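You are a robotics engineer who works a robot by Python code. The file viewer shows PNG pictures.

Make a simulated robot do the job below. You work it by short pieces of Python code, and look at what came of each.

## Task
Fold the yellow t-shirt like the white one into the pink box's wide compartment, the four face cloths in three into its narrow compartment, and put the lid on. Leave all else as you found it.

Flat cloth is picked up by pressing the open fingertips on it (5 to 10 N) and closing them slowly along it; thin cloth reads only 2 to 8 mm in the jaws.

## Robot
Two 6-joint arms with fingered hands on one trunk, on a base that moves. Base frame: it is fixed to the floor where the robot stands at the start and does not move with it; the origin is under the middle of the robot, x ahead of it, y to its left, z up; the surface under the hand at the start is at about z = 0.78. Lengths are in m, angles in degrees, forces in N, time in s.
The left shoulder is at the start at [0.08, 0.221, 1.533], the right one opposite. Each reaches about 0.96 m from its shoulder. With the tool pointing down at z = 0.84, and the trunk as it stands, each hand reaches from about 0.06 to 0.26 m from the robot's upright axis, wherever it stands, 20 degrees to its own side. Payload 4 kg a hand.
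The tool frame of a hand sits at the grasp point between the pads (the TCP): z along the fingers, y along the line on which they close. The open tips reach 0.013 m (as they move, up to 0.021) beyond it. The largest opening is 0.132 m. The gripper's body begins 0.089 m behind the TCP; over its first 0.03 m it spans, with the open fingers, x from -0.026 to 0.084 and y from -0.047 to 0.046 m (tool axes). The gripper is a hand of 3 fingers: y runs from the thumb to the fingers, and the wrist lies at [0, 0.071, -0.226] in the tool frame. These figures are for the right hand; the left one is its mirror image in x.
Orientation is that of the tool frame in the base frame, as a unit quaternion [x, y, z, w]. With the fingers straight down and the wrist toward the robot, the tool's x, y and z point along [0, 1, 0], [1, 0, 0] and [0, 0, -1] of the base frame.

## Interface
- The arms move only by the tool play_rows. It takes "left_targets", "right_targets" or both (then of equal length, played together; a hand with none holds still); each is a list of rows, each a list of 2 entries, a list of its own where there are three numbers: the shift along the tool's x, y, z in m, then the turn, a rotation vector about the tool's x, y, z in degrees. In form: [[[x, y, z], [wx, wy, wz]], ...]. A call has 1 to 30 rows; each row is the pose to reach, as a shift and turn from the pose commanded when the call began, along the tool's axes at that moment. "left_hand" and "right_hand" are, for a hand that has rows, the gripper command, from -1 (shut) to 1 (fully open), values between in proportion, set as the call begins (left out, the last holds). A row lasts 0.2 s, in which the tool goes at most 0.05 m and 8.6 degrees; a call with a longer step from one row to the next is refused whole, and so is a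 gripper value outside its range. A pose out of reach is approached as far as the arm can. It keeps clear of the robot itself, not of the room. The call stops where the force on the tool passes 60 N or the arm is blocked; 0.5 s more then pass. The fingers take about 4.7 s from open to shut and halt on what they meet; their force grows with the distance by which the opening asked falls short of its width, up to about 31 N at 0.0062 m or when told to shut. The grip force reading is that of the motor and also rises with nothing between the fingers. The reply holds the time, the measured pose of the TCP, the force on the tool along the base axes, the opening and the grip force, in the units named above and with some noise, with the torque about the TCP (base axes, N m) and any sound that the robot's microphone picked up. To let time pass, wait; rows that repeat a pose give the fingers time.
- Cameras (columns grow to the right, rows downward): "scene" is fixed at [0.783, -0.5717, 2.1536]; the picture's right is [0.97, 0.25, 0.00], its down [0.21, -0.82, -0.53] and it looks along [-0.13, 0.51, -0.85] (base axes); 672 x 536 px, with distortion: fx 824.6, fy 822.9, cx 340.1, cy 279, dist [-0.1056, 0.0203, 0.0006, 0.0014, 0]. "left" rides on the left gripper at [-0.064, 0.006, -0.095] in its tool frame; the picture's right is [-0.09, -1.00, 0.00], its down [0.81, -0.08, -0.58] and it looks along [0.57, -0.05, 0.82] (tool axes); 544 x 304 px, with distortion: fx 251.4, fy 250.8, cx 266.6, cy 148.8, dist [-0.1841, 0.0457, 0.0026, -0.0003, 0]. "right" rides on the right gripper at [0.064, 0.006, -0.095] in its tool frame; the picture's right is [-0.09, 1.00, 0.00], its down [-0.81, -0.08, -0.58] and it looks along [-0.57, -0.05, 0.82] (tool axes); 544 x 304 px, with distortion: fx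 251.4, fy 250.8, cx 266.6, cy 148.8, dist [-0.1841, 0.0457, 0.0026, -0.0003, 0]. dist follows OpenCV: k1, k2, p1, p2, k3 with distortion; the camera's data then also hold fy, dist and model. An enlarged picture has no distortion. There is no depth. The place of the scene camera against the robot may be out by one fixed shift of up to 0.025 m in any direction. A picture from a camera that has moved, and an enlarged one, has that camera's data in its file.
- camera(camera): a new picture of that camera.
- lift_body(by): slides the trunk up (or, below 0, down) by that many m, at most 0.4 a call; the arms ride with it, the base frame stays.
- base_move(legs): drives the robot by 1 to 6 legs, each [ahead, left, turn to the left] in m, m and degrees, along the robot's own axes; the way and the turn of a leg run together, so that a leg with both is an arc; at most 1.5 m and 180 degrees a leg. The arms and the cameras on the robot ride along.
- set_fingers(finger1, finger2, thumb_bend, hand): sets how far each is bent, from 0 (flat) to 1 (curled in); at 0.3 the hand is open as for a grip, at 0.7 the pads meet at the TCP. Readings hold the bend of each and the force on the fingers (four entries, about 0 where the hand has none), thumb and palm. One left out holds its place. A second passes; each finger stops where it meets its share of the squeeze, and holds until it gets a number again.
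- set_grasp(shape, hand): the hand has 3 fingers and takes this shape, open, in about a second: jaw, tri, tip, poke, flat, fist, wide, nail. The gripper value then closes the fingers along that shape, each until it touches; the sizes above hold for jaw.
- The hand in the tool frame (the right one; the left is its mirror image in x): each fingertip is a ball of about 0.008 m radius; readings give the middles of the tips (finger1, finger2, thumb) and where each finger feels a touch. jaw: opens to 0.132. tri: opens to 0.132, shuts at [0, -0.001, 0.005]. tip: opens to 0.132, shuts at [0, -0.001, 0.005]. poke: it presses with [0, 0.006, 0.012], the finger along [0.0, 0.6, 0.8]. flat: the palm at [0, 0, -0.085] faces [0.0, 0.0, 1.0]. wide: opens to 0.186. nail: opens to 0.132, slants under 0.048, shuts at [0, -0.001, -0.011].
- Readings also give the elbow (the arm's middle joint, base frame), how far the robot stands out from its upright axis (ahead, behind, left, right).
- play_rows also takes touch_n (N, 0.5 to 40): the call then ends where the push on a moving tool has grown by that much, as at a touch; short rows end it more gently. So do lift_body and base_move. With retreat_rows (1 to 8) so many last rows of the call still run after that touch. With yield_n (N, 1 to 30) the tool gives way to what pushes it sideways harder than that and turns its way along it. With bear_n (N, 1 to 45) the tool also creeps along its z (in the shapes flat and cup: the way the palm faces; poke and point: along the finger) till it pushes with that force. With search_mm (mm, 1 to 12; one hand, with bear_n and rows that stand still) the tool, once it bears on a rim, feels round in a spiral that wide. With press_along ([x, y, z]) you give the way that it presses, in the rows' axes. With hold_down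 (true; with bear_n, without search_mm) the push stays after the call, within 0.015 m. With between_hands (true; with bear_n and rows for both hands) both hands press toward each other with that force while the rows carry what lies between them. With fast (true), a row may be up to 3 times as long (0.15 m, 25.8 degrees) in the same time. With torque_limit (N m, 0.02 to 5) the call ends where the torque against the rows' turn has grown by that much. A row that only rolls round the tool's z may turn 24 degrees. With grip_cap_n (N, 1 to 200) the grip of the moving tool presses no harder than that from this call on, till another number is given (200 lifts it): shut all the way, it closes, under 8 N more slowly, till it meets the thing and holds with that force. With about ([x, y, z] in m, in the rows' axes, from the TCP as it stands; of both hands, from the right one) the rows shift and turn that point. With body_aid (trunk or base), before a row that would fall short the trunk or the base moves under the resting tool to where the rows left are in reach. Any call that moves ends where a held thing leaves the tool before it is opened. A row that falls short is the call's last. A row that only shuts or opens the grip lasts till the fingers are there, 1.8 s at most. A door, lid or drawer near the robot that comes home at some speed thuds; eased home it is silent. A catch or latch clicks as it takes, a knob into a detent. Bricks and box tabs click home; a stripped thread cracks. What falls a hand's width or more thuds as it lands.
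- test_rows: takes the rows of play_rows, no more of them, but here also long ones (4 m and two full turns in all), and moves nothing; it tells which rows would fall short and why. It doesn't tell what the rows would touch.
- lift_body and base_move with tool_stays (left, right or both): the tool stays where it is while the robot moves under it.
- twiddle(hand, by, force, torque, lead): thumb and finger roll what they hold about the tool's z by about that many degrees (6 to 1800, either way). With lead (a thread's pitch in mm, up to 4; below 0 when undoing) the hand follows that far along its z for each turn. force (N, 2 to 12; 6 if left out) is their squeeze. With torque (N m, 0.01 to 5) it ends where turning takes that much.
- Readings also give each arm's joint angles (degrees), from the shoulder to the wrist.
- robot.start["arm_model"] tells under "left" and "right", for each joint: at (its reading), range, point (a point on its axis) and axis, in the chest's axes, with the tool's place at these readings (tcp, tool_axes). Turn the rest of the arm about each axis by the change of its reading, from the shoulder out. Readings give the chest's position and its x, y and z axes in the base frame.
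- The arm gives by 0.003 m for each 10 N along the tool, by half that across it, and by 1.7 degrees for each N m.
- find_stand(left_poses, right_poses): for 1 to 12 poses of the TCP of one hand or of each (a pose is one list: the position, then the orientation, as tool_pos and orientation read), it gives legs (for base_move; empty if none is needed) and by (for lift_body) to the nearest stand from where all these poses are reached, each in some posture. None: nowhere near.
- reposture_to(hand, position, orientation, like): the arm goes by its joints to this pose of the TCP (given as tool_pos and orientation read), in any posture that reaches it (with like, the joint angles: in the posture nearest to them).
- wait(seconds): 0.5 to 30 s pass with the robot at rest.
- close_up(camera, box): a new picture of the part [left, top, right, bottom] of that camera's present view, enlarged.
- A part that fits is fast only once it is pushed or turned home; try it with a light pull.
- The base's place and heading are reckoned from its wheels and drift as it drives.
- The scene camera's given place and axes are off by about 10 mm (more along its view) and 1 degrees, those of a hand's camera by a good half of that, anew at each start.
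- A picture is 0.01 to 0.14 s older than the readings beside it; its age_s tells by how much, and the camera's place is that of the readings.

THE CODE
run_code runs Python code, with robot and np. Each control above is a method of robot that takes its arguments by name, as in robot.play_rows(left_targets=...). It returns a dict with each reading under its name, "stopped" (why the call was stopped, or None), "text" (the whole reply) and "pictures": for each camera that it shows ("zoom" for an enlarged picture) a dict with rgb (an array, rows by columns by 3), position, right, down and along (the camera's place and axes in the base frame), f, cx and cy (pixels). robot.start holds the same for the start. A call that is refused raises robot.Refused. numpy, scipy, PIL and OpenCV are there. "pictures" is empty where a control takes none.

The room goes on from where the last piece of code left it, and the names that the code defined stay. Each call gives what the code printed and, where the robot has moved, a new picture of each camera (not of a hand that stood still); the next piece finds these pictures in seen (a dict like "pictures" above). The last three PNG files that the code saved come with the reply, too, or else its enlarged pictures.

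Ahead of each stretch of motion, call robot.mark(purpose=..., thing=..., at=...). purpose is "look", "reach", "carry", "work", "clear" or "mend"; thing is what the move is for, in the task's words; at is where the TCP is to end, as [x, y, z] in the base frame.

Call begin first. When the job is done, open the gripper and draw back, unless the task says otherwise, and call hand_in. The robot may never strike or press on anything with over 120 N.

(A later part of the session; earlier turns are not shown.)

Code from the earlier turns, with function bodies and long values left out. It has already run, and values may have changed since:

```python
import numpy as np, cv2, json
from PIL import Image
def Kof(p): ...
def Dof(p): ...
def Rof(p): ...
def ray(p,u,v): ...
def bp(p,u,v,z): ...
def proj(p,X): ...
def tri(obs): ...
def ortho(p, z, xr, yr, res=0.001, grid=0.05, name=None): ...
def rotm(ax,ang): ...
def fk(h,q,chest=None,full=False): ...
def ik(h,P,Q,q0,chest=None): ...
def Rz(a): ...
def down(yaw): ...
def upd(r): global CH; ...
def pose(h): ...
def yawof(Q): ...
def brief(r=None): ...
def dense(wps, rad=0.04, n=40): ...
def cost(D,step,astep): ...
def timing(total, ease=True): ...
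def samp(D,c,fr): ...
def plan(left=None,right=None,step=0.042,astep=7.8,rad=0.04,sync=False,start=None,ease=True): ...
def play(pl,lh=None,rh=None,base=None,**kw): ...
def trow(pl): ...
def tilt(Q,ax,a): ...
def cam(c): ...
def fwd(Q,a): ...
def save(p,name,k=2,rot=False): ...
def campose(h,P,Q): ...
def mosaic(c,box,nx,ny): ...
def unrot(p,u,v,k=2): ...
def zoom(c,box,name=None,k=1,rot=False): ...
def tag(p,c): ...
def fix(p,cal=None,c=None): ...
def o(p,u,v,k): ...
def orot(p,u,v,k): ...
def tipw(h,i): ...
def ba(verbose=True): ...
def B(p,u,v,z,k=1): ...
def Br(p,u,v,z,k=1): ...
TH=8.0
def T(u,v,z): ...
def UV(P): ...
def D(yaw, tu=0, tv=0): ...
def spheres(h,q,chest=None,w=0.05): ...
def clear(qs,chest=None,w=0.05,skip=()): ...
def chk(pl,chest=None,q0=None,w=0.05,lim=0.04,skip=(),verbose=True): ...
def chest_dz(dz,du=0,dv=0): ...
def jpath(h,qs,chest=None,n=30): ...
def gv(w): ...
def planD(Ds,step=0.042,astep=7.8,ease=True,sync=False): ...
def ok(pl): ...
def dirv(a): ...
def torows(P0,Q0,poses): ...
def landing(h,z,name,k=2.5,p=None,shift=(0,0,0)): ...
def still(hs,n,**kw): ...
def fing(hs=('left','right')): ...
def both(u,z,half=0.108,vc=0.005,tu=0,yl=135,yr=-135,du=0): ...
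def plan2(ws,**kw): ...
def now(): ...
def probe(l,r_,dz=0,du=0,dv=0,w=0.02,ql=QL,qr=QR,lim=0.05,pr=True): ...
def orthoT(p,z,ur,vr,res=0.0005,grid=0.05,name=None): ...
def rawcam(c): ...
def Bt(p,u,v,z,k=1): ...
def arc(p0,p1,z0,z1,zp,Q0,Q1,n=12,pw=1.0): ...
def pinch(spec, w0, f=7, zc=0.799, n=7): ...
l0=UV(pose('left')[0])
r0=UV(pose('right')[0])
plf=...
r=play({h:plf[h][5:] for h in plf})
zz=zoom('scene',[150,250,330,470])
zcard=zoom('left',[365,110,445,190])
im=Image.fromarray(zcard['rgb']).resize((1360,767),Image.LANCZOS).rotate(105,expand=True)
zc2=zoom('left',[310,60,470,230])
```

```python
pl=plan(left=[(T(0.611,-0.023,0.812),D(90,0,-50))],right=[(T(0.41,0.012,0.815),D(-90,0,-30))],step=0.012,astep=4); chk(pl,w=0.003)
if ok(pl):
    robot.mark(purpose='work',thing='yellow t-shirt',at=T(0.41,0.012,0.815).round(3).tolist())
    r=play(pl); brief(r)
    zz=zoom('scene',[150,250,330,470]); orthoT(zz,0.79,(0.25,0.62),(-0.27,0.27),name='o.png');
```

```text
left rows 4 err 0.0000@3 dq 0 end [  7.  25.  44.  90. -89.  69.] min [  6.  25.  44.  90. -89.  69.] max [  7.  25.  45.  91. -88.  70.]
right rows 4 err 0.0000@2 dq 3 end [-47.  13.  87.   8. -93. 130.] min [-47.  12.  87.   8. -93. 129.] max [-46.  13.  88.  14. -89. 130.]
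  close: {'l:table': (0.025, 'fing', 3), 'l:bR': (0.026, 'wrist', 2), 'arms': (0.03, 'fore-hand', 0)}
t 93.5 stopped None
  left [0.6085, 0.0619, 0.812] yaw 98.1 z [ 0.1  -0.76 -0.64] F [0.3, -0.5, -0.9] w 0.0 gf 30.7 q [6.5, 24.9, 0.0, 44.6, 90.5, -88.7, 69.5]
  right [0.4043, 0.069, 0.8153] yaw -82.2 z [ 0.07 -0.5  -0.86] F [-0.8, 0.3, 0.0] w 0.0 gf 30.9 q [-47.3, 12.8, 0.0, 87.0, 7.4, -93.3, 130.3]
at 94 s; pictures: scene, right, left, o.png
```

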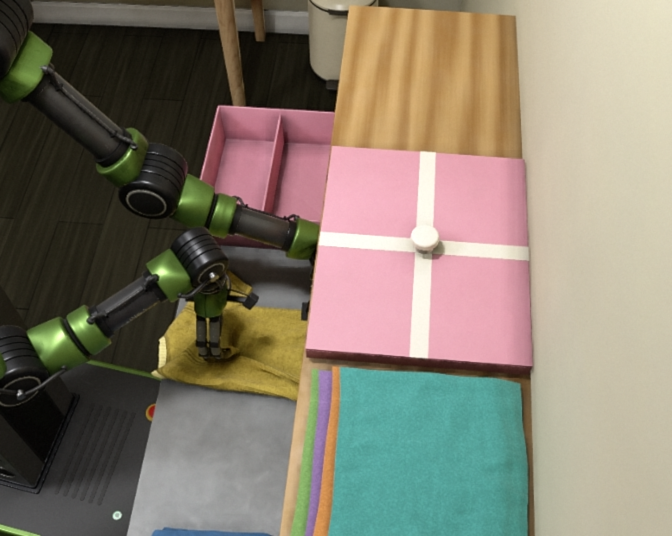

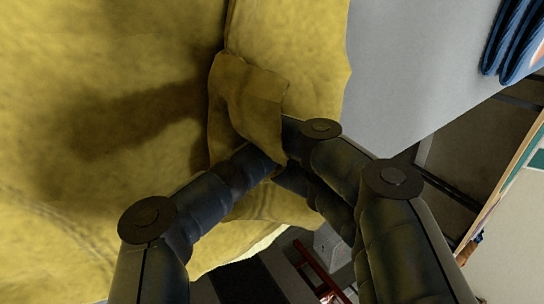

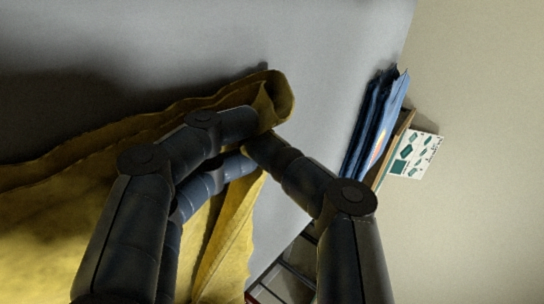

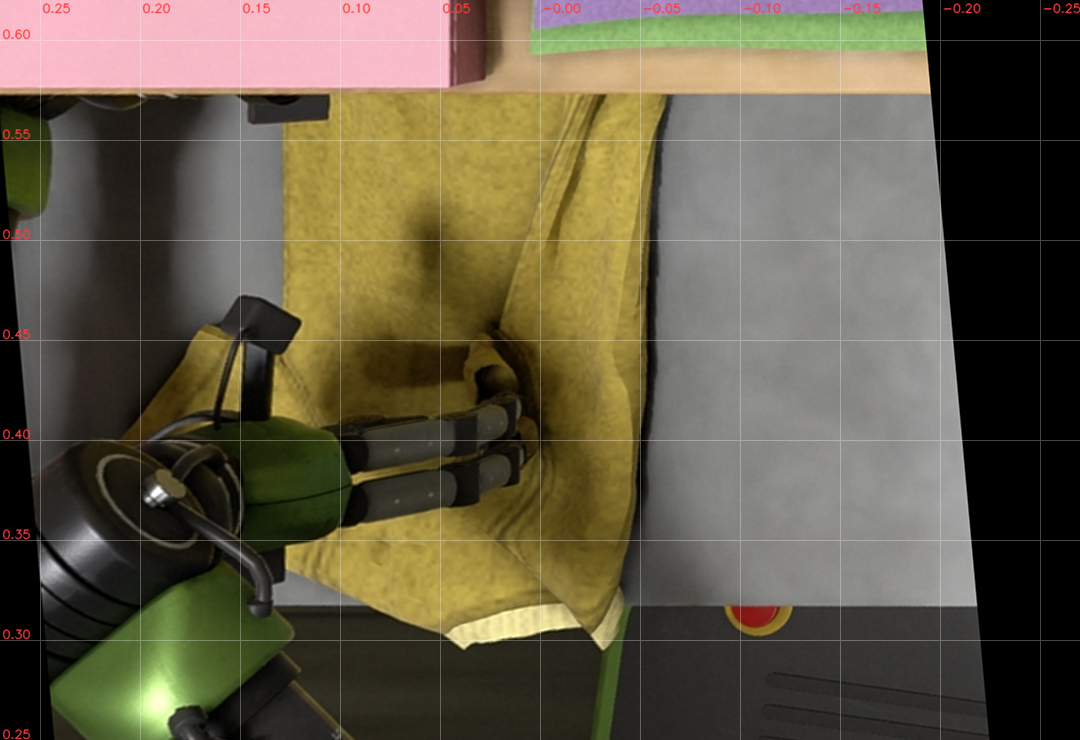

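```python
pl=plan(right=[(T(0.41,-0.02,0.865),D(-88,0,-22)),(T(0.408,-0.115,0.862),D(-82,0,-5))],step=0.022,astep=6,rad=0.03); chk(pl,w=0.003)
if ok(pl):
    robot.mark(purpose='mend',thing='yellow t-shirt',at=T(0.408,-0.115,0.862).round(3).tolist())
    r=play(pl); brief(r)
    zz=zoom('scene',[150,250,330,470]); orthoT(zz,0.787,(0.25,0.62),(-0.27,0.27),name='o.png'); save(rawcam('right'),'r.png',2.5)
```

```text
right rows 9 err 0.0000@6 dq 5 end [ -18.    0.  110.   37. -106.  104.] min [ -46.    0.   89.    9. -106.  104.] max [-18.  12. 110.  37. -94. 129.]
  close: {'l:table': (0.025, 'fing', 0), 'l:bR': (0.026, 'wrist', 0)}
t 95.8 stopped None
  left [0.6084, 0.0614, 0.8119] yaw 98.1 z [ 0.1  -0.76 -0.64] F [0.1, -0.3, -0.9] w 0.0 gf 31.2 q [6.5, 25.0, 0.0, 44.6, 90.5, -88.7, 69.5]
  right [0.42, -0.0583, 0.861] yaw -73.9 z [ 0.01 -0.08 -1.  ] F [-0.2, -0.2, -0.5] w 0.0 gf 31.0 q [-17.6, 0.0, 0.0, 110.5, 37.0, -106.0, 103.8]
at 96 s; pictures: scene, right, o.png, r.png
```

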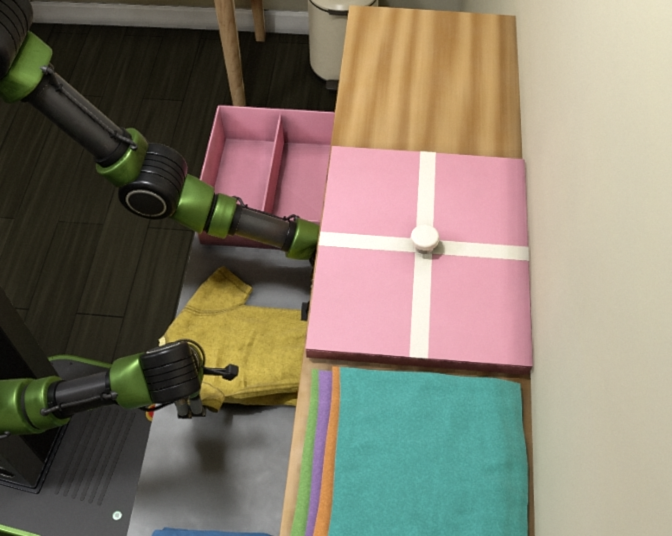

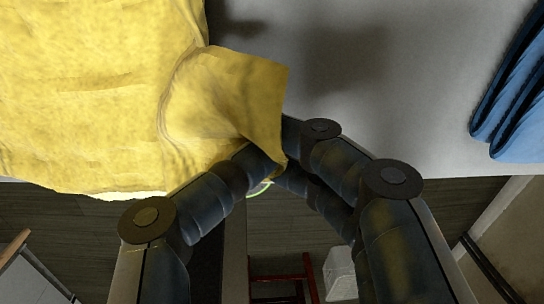

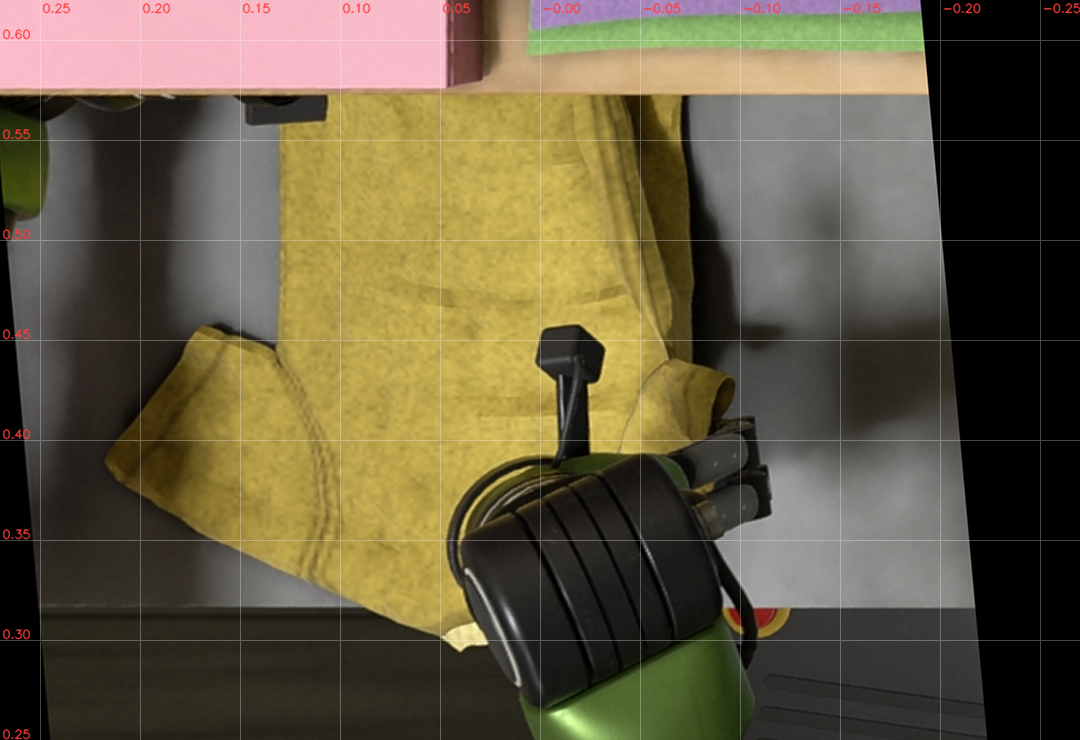

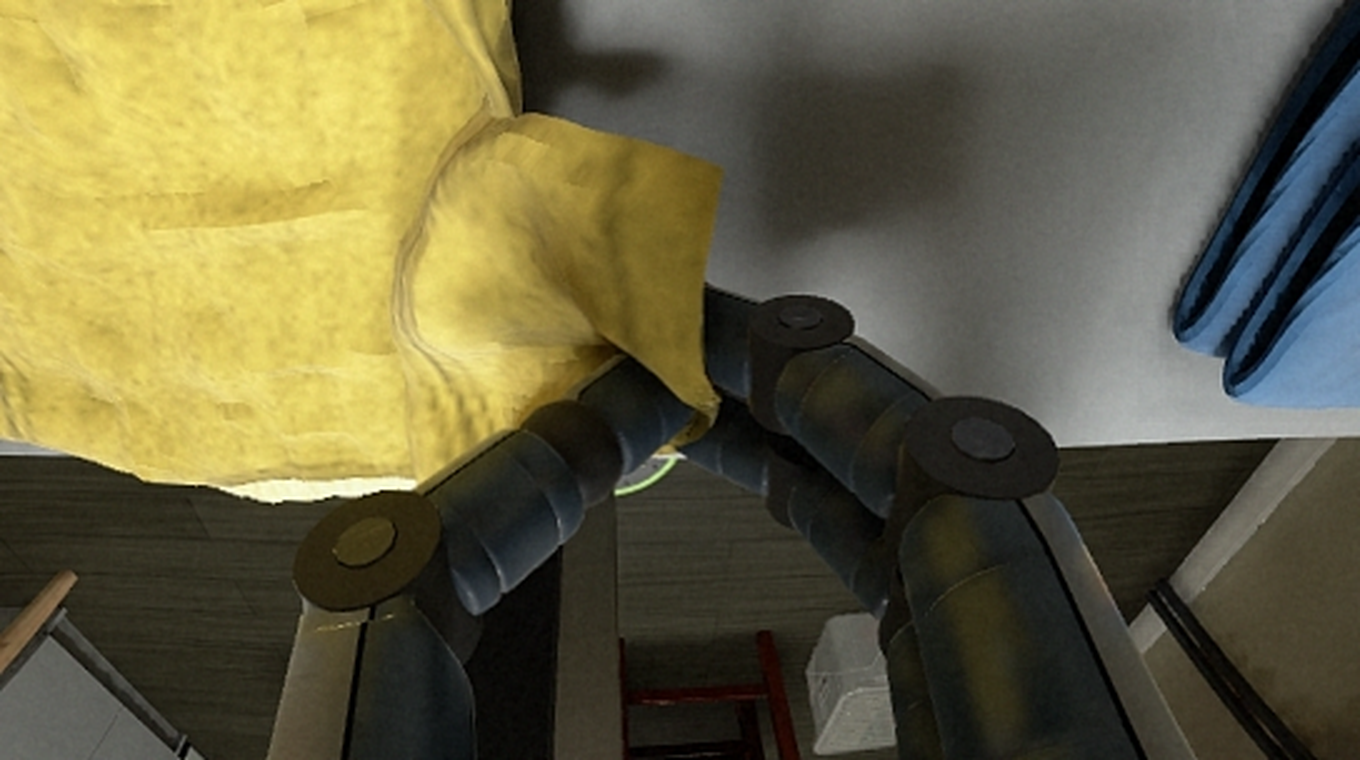

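```python
pl=plan(right=[(T(0.404,-0.06,0.845),D(-86,0,-22)),(T(0.402,0.0,0.817),D(-90,0,-36))],step=0.018,astep=6,rad=0.03); chk(pl,w=0.003)
if ok(pl):
    robot.mark(purpose='work',thing='yellow t-shirt',at=T(0.402,0.0,0.817).round(3).tolist())
    r=play(pl); brief(r)
    zz=zoom('scene',[150,250,330,470]); orthoT(zz,0.79,(0.25,0.62),(-0.27,0.27),name='o.png'); save(rawcam('right'),'r.png',2.5)
```

```text
right rows 9 err 0.0000@3 dq 6 end [-49.  13.  85.   3. -96. 131.] min [ -49.    1.   85.    3. -105.  106.] max [-20.  13. 110.  34. -96. 131.]
  close: {'l:table': (0.026, 'fing', 0), 'l:bR': (0.027, 'wrist', 0), 'arms': (0.031, 'fore-hand', 8)}
t 99.3 stopped None
  left [0.6084, 0.0619, 0.812] yaw 98.1 z [ 0.1  -0.76 -0.64] F [-0.2, -0.5, -1.0] w 0.0 gf 31.3 q [6.5, 24.9, 0.0, 44.6, 90.5, -88.7, 69.6]
  right [0.398, 0.0556, 0.8164] yaw -82.0 z [ 0.09 -0.58 -0.81] F [0.0, -0.5, 0.1] w 0.0 gf 30.7 q [-49.0, 12.8, 0.0, 86.0, 2.8, -96.0, 131.3]
at 99 s; pictures: scene, right, o.png, r.png
```

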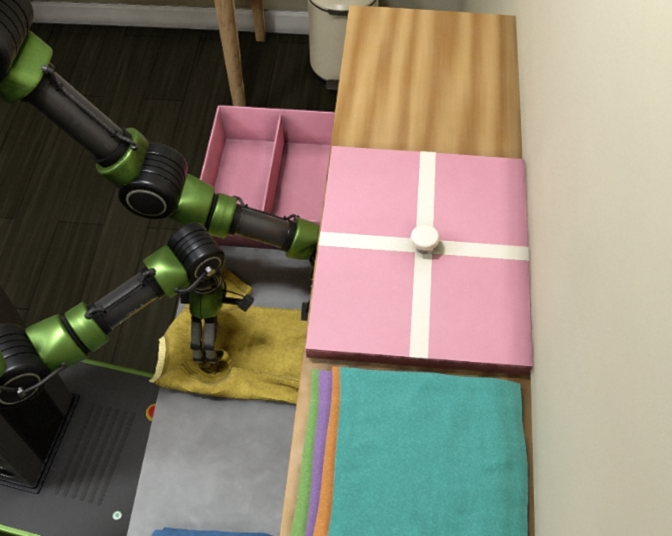

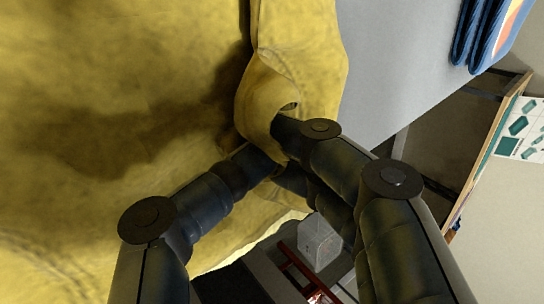

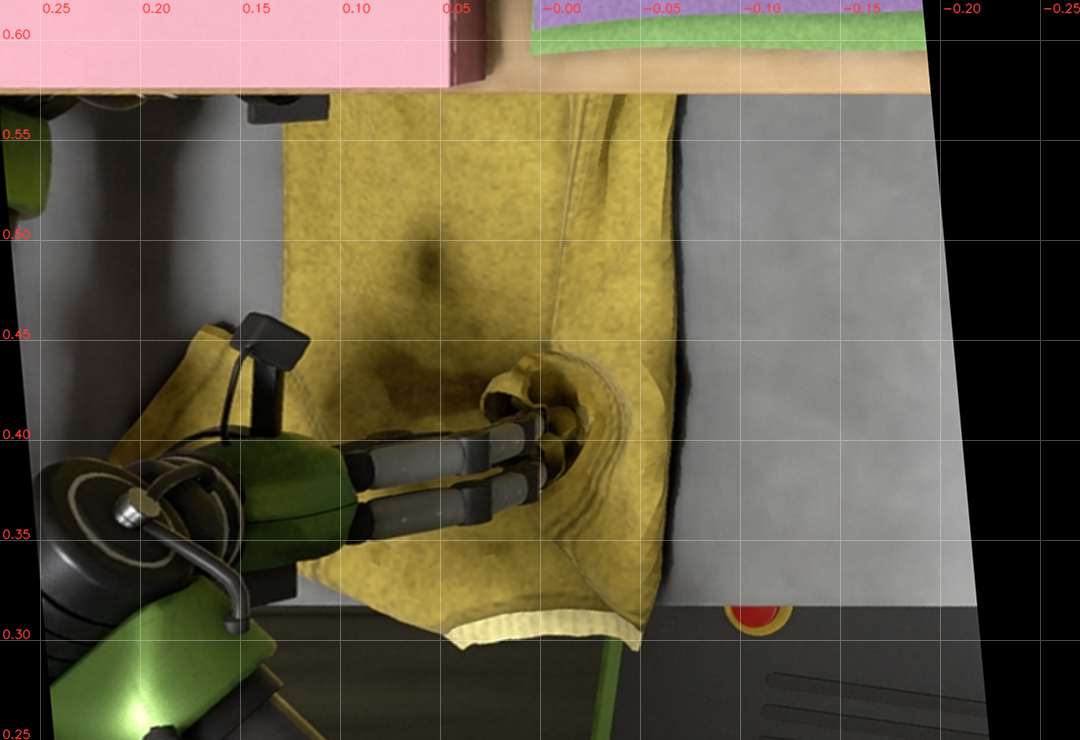

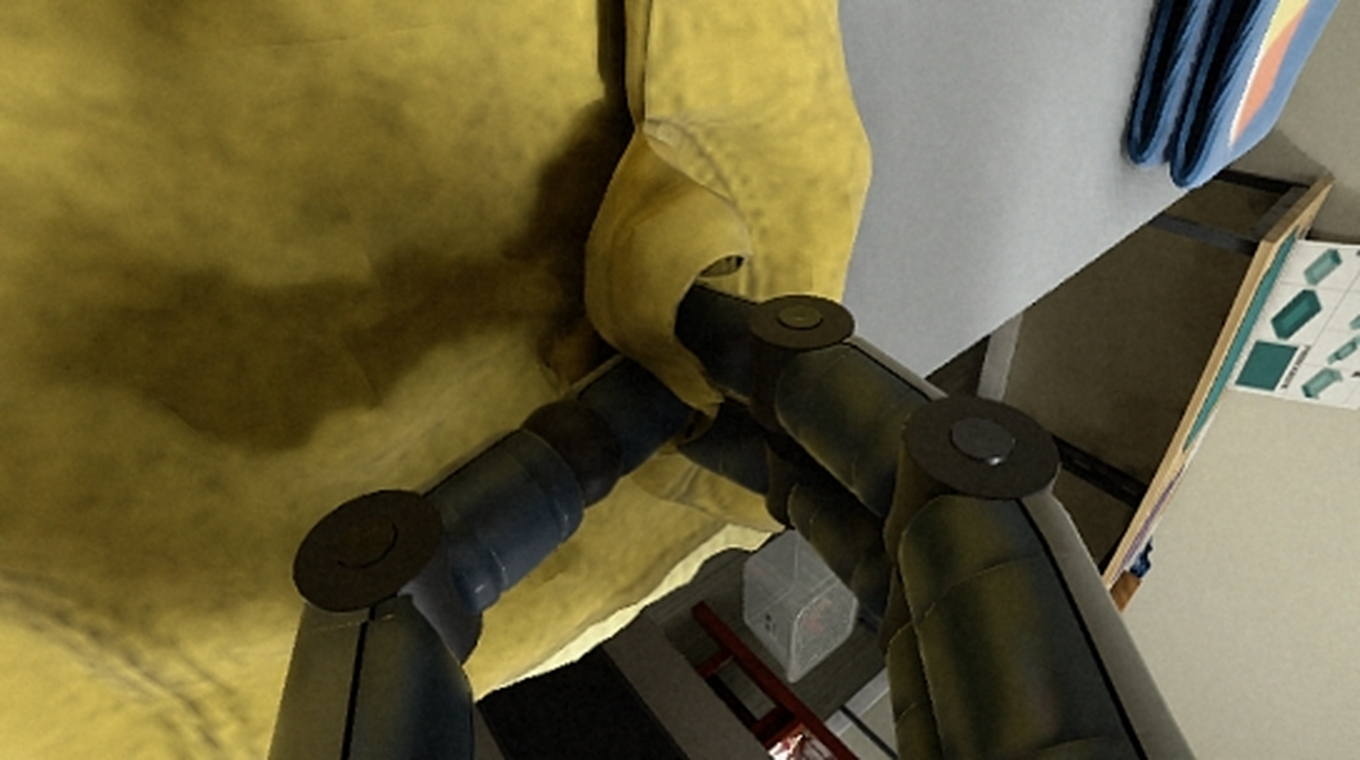

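```python
pl=plan(left=[(T(0.611,0.0,0.811),D(90,0,-48)),(T(0.611,0.03,0.818),D(90,0,-42)),(T(0.605,0.06,0.83),D(90,0,-35))],right=[(T(0.403,0.02,0.809),D(-90,0,-20)),(T(0.408,0.068,0.804),D(-90,0,-2)),(T(0.408,0.075,0.828),D(-90,0,0))],step=0.014,astep=6,rad=0.008,sync=True)
pl={h:[pose(h)]*2+pl[h] for h in pl}
chk(pl,w=0.022)
if ok(pl):
    robot.mark(purpose='clear',thing='yellow t-shirt',at=T(0.408,0.075,0.828).round(3).tolist())
    r=play(pl,lh=gv(0.022),rh=gv(0.022)); brief(r)
    zz=zoom('scene',[150,250,330,470]); orthoT(zz,0.79,(0.25,0.62),(-0.27,0.27),name='o.png'); save(rawcam('right'),'r.png',2.5); save(rawcam('left'),'l.png',2.5)
```

```text
left rows 12 err 0.0000@2 dq 5 end [ 13.  19.  66.  75. -93.  84.] min [  6.  19.  43.  75. -93.  69.] max [ 13.  26.  66.  91. -89.  84.]
right rows 12 err 0.0000@11 dq 5 end [-41.   7.  95.  33. -80. 124.] min [-49.   7.  86.   3. -96. 122.] max [-41.  13.  95.  33. -78. 131.]
  close: {'l:table': (0.024, 'fing', 1), 'l:bR': (0.01, 'wrist', 5), 'arms': (0.031, 'fore-wrist', 0), 'l:bF': (0.04, 'wrist', 5)}
t 102.8 stopped None
  left [0.5905, 0.1441, 0.8301] yaw 98.5 z [ 0.08 -0.57 -0.82] F [0.3, -0.5, -1.3] w 0.0236 gf 0.0 q [12.7, 18.6, 0.0, 66.9, 74.8, -93.0, 84.6]
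  right [0.3935, 0.1313, 0.8279] yaw -82.1 z [-0. -0. -1.] F [0.3, 0.2, -0.3] w 0.0228 gf 0.1 q [-41.2, 7.3, 0.0, 95.4, 33.1, -79.9, 124.2]
at 103 s; pictures: scene, right, left, o.png, r.png, l.png
```

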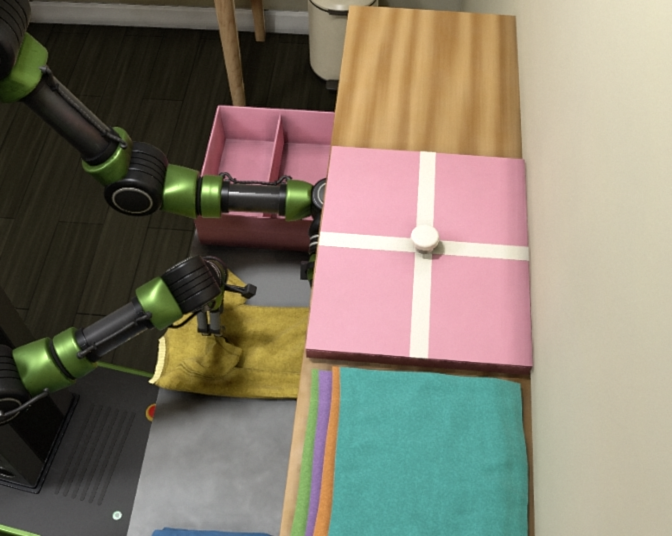

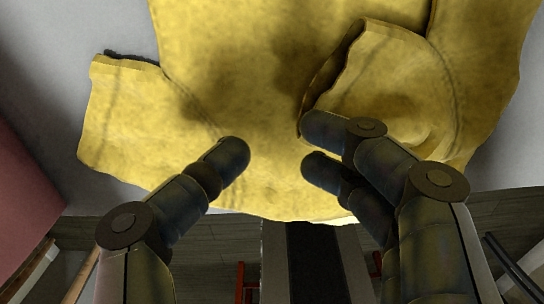

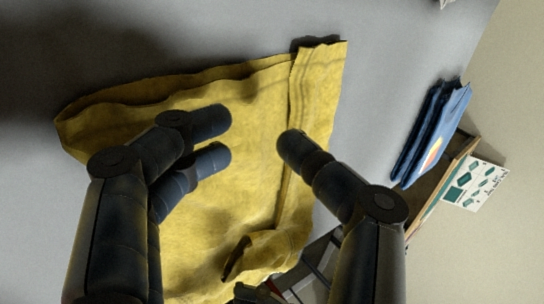

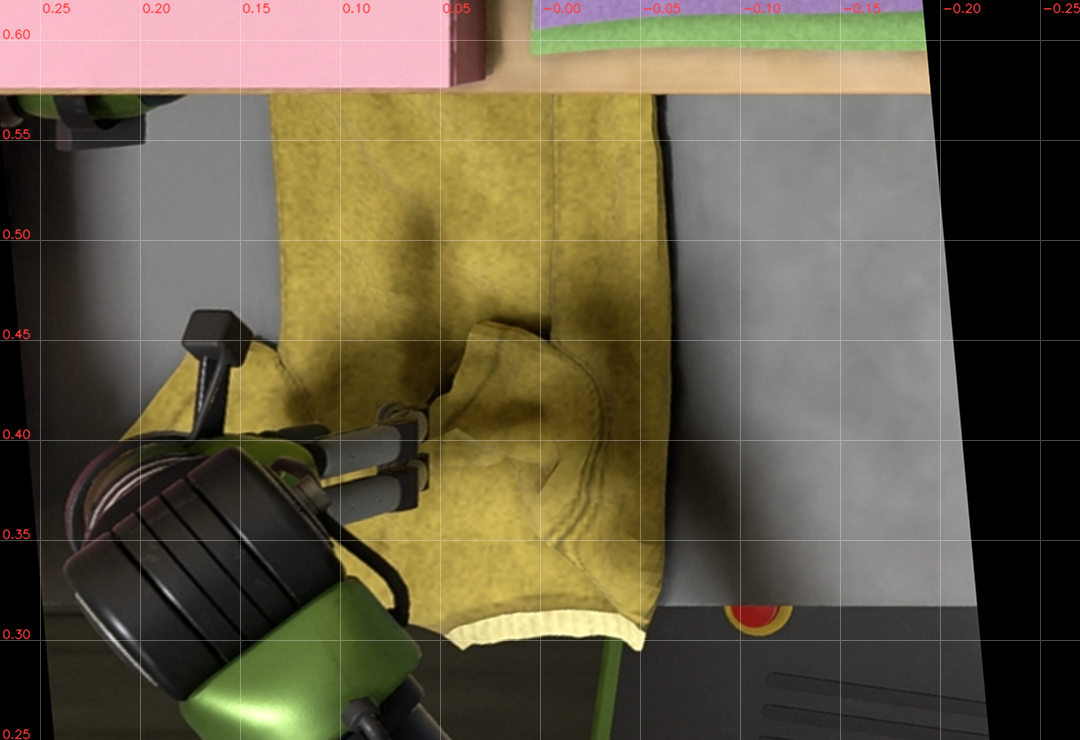

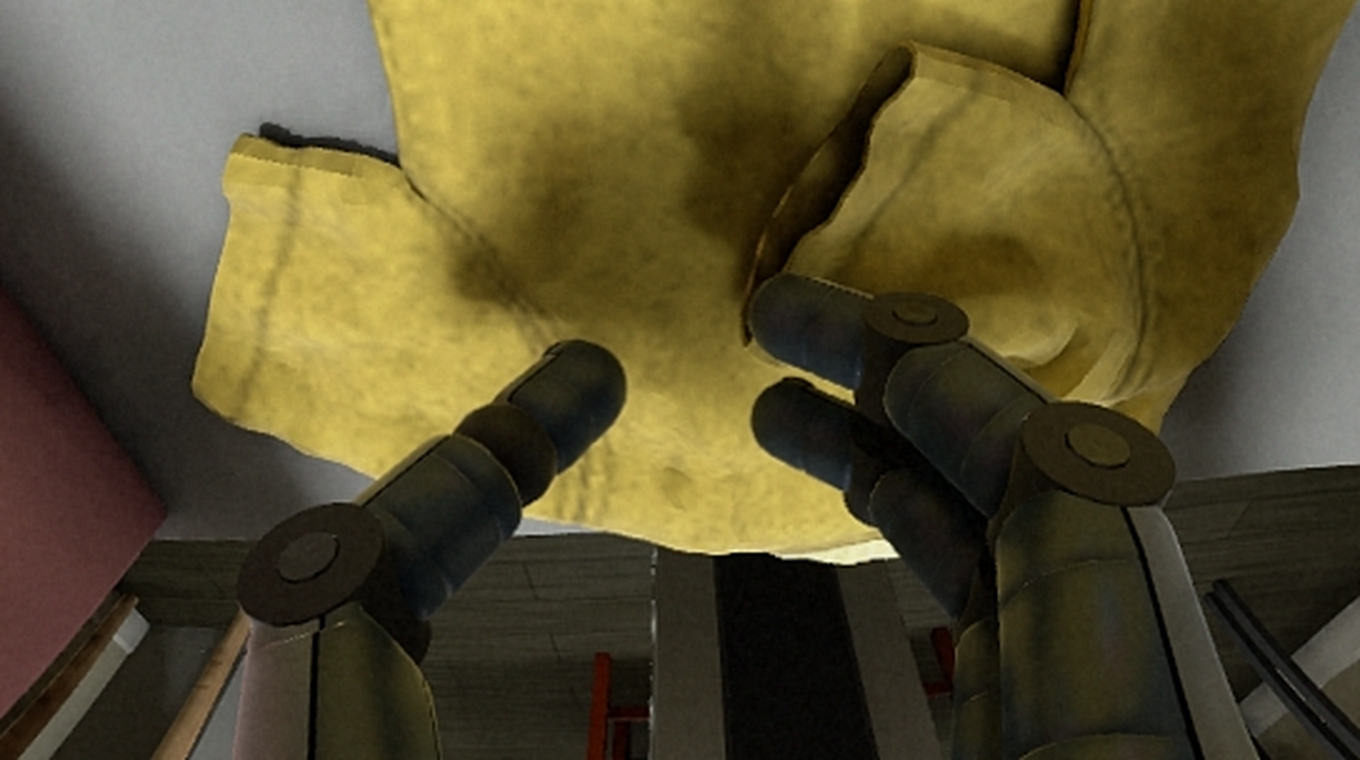

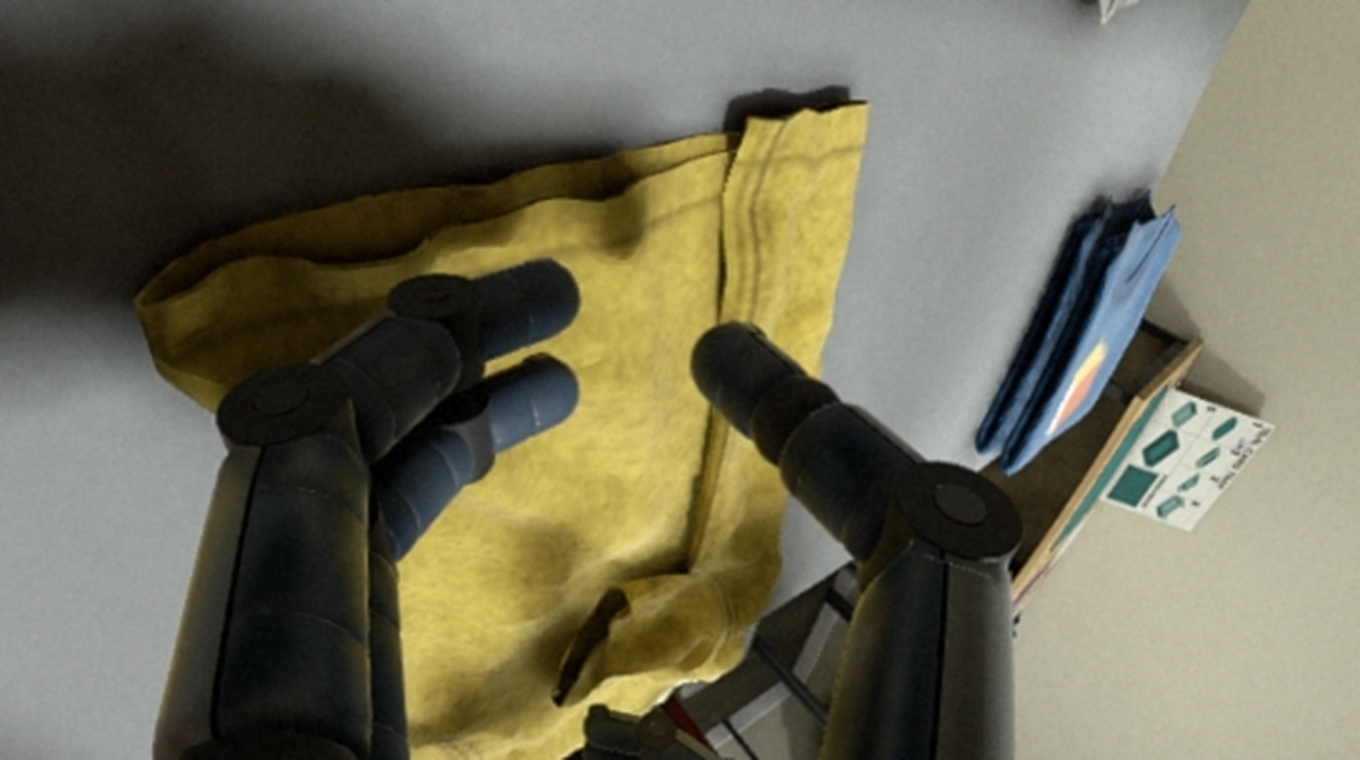

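```python
pl_=rawcam('left'); pr_=rawcam('right')
hc=Bt(pl_,135,302,0.788,2.5); print('hem L',hc,'hem R',Bt(pl_,868,102,0.79,2.5))
a=Bt(pr_,194,385,0.786,2.5); b=Bt(pr_,236,142,0.786,2.5); print(a,b)
e=a[:2]+0.33*(b-a)[:2]; yb=74; pS=e-0.010*dirv(yb); print(e,pS)
pH=np.array([hc[0]-0.024,0.128])
pl=plan(left=[(T(0.56,0.13,0.85),D(88,0,-15)),(T(0.46,0.18,0.84),D(78,5)),(T(*pS,0.818),D(yb))],right=[(T(0.43,0.02,0.84),D(-92)),(T(0.54,0.04,0.835),D(-95)),(T(*pH,0.818),D(-95))],step=0.03,rad=0.04); q=chk(pl,w=0.036)
st={'left':(T(*(pS-0.016*dirv(yb)),0.795),D(yb)),'right':(T(pH[0],pH[1]-0.016,0.795),D(-95))}
p2=plan(right=arc([pH[0],pH[1]-0.016],[pH[0],0.042],0.795,0.813,0.822,D(-95),D(-90,0,50)),left=arc(pS-0.016*dirv(yb),[0.398,0.012],0.795,0.817,0.852,D(yb),D(90,0,34)),start=st,sync=True,step=0.022,rad=0)
chk(p2,q0=q,w=0.003);
```

```text
hem L [0.6191 0.1428 0.788 ] hem R [ 0.6448 -0.0504  0.79  ]
[0.3906 0.2183 0.786 ] [0.4544 0.1714 0.786 ]
[0.4117 0.2028] [0.4089 0.1932]
left rows 11 err 0.0031@10 dq 7 end [  17.   -9.  111.   40. -115.   78.] min [  13.   -9.   71.   40. -115.   78.] max [ 17.  17. 111.  72. -94.  94.]
right rows 11 err 0.0000@4 dq 9 end [-36.  42.  40.  37. -63. 111.] min [-39.   7.  40.  34. -84. 111.] max [-31.  42.  97.  37. -63. 123.]
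  close: {'arms': (0.014, 'fing-fing', 4), 'l:bR': (0.019, 'fing', 10), 'l:bD': (0.031, 'fing', 8), 'r:shelf': (0.032, 'wrist', 9)}
left rows 11 err 0.0000@2 dq 7 end [-35.   2. 101.   4. -98. 133.] min [ -35.  -11.  101.    4. -112.   80.] max [ 14.   2. 119.  39. -98. 133.]
right rows 11 err 0.0061@10 dq 14 end [-14.  43.  12.  93. -85.  55.] min [-34.  31.  12.  39. -85.  55.] max [-14.  43.  51.  93. -62. 108.]
  close: {'r:table': (0.029, 'fing', 10), 'arms': (0.034, 'wrist-fore', 10)}
at 103 s; pictures: none, as the robot has not moved
```

```python
yb=81; pS=e-0.010*dirv(yb); pH=np.array([0.598,0.128])
pl=plan(left=[(T(0.575,0.14,0.85),D(88,0,-15)),(T(0.50,0.195,0.845),D(82,5)),(T(*pS,0.818),D(yb))],right=[(T(0.43,0.0,0.84),D(-92)),(T(0.54,0.0,0.835),D(-95)),(T(*pH,0.818),D(-95))],step=0.03,rad=0.04); q=chk(pl,w=0.036)
st={'left':(T(*(pS-0.016*dirv(yb)),0.795),D(yb)),'right':(T(pH[0],pH[1]-0.016,0.795),D(-95))}
p2=plan(right=arc([pH[0],pH[1]-0.016],[pH[0],0.042],0.795,0.813,0.822,D(-95),D(-92,8,48)),left=arc(pS-0.016*dirv(yb),[0.398,0.012],0.795,0.817,0.852,D(yb),D(90,0,32)),start=st,sync=True,step=0.022,rad=0)
chk(p2,q0=q,w=0.003);
```

```text
left rows 12 err 0.0000@6 dq 6 end [  18.  -10.  112.   41. -112.   84.] min [  13.  -10.   70.   41. -112.   84.] max [ 18.  18. 112.  72. -94.  93.]
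right rows 12 err 0.0000@4 dq 9 end [-36.  42.  39.  37. -63. 111.] min [-39.   6.  39.  34. -86. 111.] max [-27.  42.  98.  37. -63. 123.]
  close: {'l:shelf': (0.035, 'wrist', 3), 'l:bR': (0.017, 'fing', 8), 'l:bD': (0.019, 'fing', 8), 'r:shelf': (0.032, 'wrist', 11)}
left rows 11 err 0.0000@2 dq 7 end [-34.   1. 102.   6. -97. 133.] min [ -34.  -11.  102.    6. -108.   85.] max [ 14.   1. 119.  40. -97. 133.]
right rows 11 err 0.0000@0 dq 8 end [-14.  32.  34.  93. -79.  60.] min [-34.  27.  34.  39. -79.  60.] max [-14.  41.  55.  93. -62. 107.]
  close: {'r:table': (0.026, 'fing', 10)}
at 103 s; pictures: none, as the robot has not moved
```

```python
if ok(pl):
    robot.mark(purpose='reach',thing='yellow t-shirt',at=T(*pS,0.818).round(3).tolist())
    r=play(pl,lh=gv(0.036),rh=gv(0.036)); brief(r)
    pl_=landing('left',0.785,'l.png'); pr_=landing('right',0.786,'r.png'); orthoT(pr_,0.787,(0.45,0.72),(-0.15,0.3),res=0.0004,name='o.png')
```

```text
t 106.4 stopped None
  left [0.3795, 0.2483, 0.8184] yaw 88.9 z [ 0.01  0.01 -1.  ] F [0.2, -0.3, -0.1] w 0.0367 gf 0.1 q [17.9, -10.3, 0.0, 113.0, 40.6, -111.4, 83.2]
  right [0.5749, 0.2095, 0.8192] yaw -87.3 z [ 0. -0. -1.] F [0.8, 0.2, 0.2] w 0.036 gf 0.1 q [-35.9, 41.7, 0.0, 40.7, 36.9, -63.2, 111.6]
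at 106 s; pictures: scene, right, left, l.png, r.png, o.png
```

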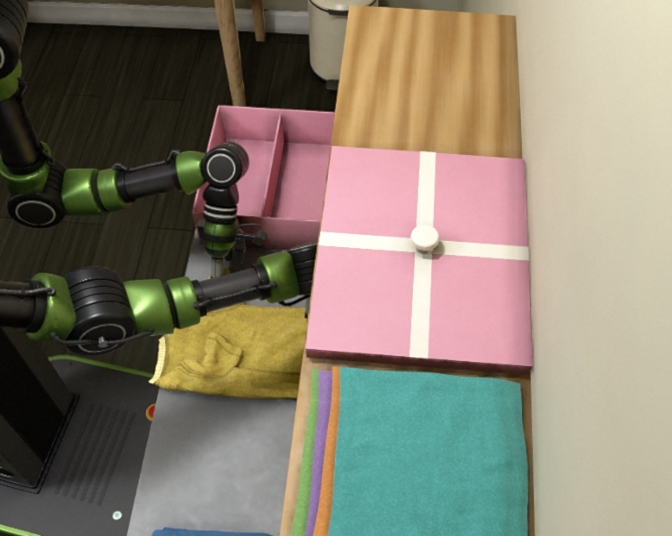

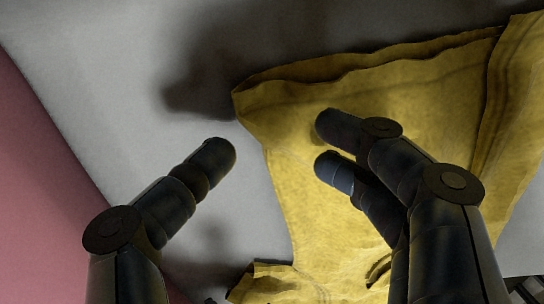

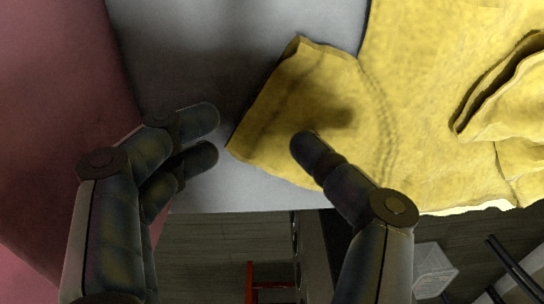

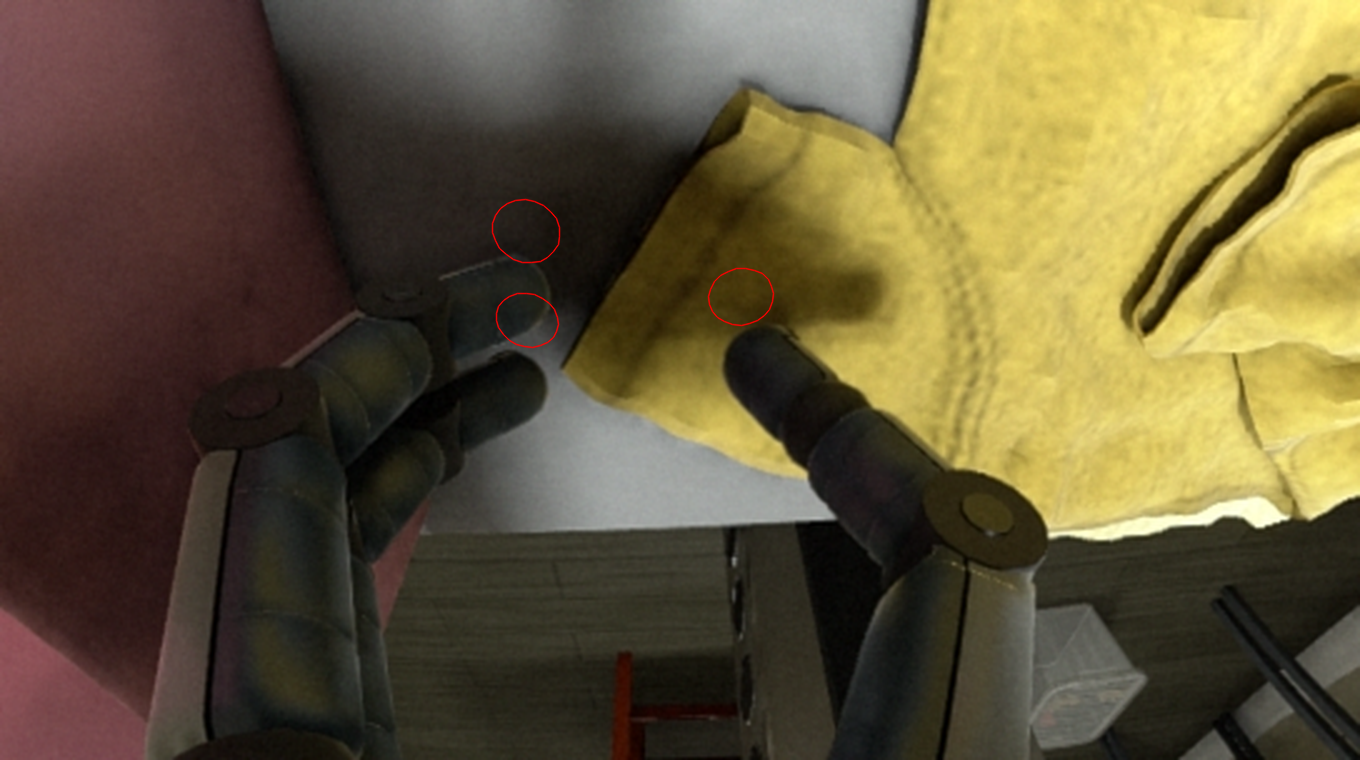

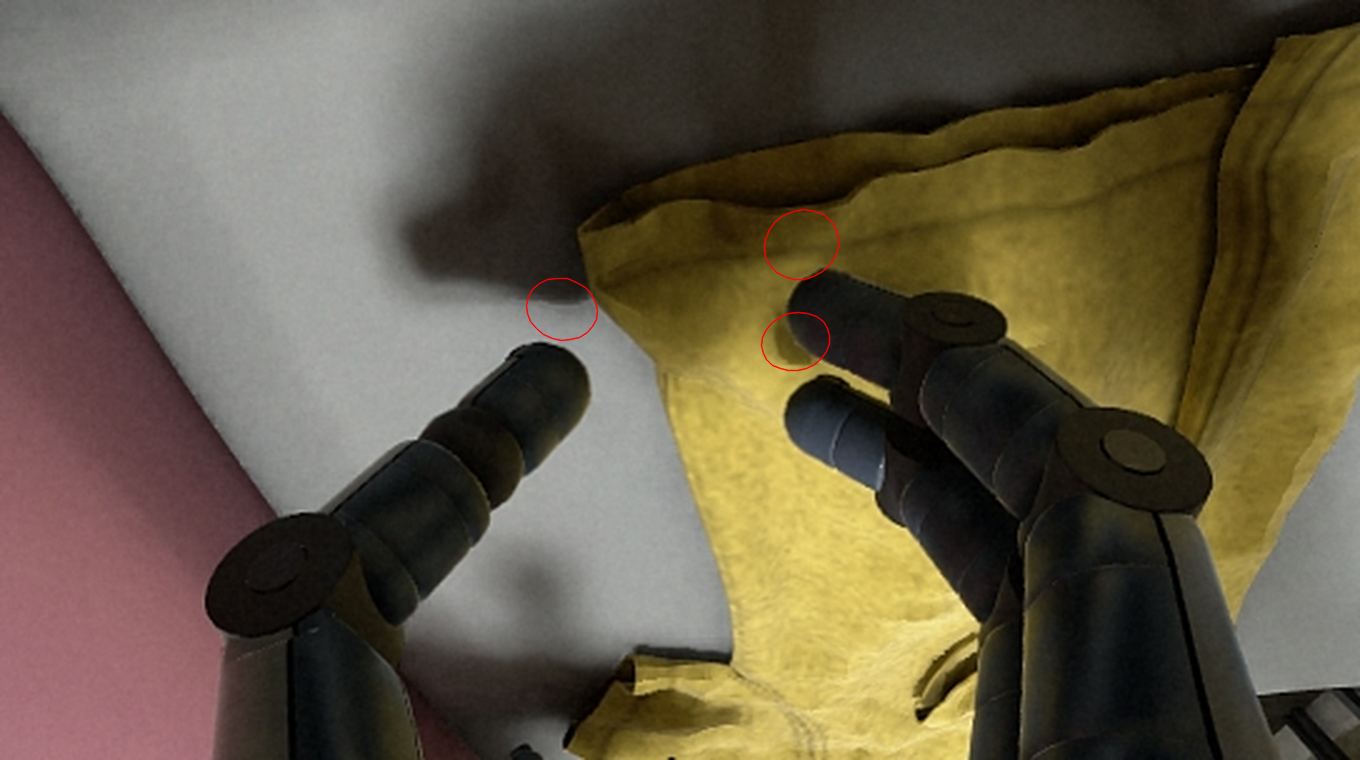

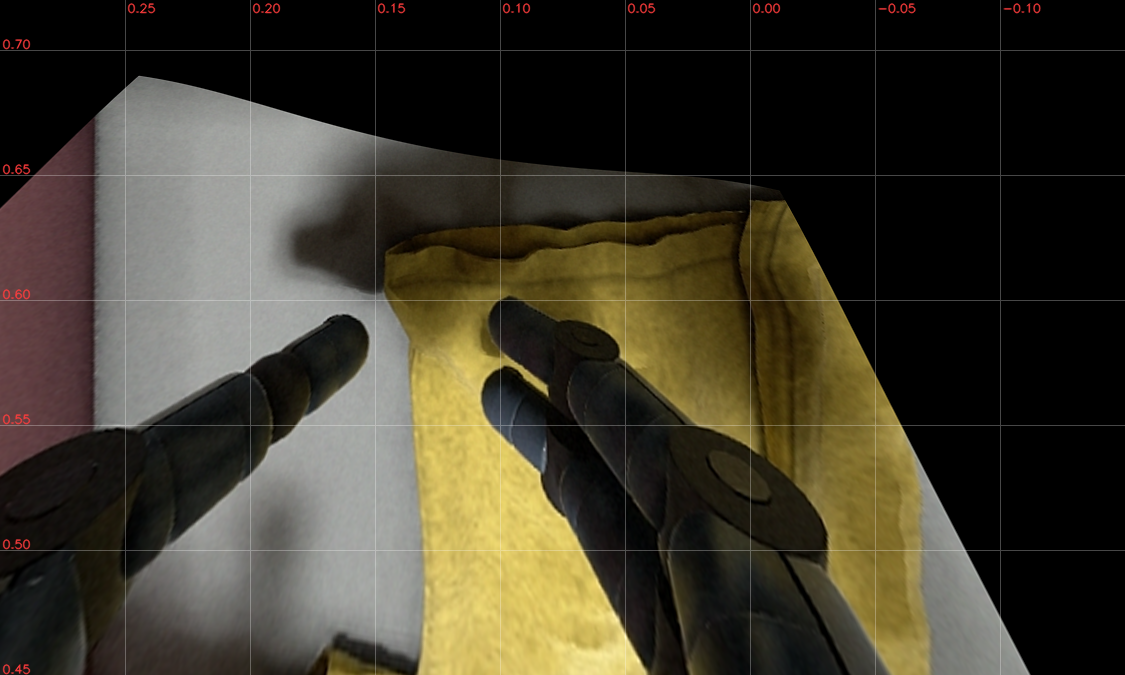

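```python
robot.mark(purpose='reach',thing='yellow t-shirt',at=T(*pS,0.795).round(3).tolist())
r=pinch({'right':(0.598,0.133,D(-95),0.016),'left':(pS[0],pS[1]-0.002,D(yb),-0.016)},0.036)
zoom('left',[170,50,390,230],'l.png',2); zoom('right',[150,50,370,230],'r.png',2);
print(Bt(pl_,236,2,0.78,2.5),Bt(pl_,350,275,0.78,2.5),Bt(pr_,2,110,0.78,2.5))
```

```text
t 108.8 stopped None
  left [0.3795, 0.2459, 0.7945] yaw 88.9 z [-0.   -0.01 -1.  ] F [0.2, -0.7, 7.9] w 0.0372 gf 0.0 q [17.8, -10.1, 0.0, 108.5, 40.2, -108.7, 80.9]
  right [0.5741, 0.2158, 0.7954] yaw -86.8 z [ 0.  0. -1.] F [-1.2, -2.2, 9.7] w 0.0367 gf 0.1 q [-36.4, 46.9, 0.0, 26.6, 40.3, -56.2, 105.2]
t 111.3 stopped None
  left [0.3791, 0.2307, 0.7948] yaw 88.9 z [-0.  0. -1.] F [0.3, -0.3, 6.5] w 0.0 gf 30.8 q [14.9, -10.9, 0.0, 109.3, 40.2, -106.8, 83.2]
  right [0.5756, 0.1994, 0.7954] yaw -86.8 z [ 0.  0. -1.] F [1.5, -0.7, 7.3] w 0.0 gf 31.5 q [-35.0, 42.7, 0.0, 34.6, 39.1, -59.8, 106.8]
   right tips [[0.0119, 0.0056, 0.0054], [-0.0117, 0.0056, 0.005], [0.0003, -0.0056, 0.0048]] ff [0.0, 0.1, 0.1, 0.0, 0.0, 0.0]
   left tips [[-0.0121, 0.0016, 0.0045], [0.0122, 0.0035, 0.0056], [-0.0001, -0.0081, 0.003]] ff [0.0, 3.3, 0.0, 0.0, 0.0, 0.0]
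[0.4859 0.274  0.78  ] [0.4171 0.2667 0.78  ] [0.6742 0.2699 0.78  ]
at 112 s; pictures: scene, right, left, l.png, r.png
```

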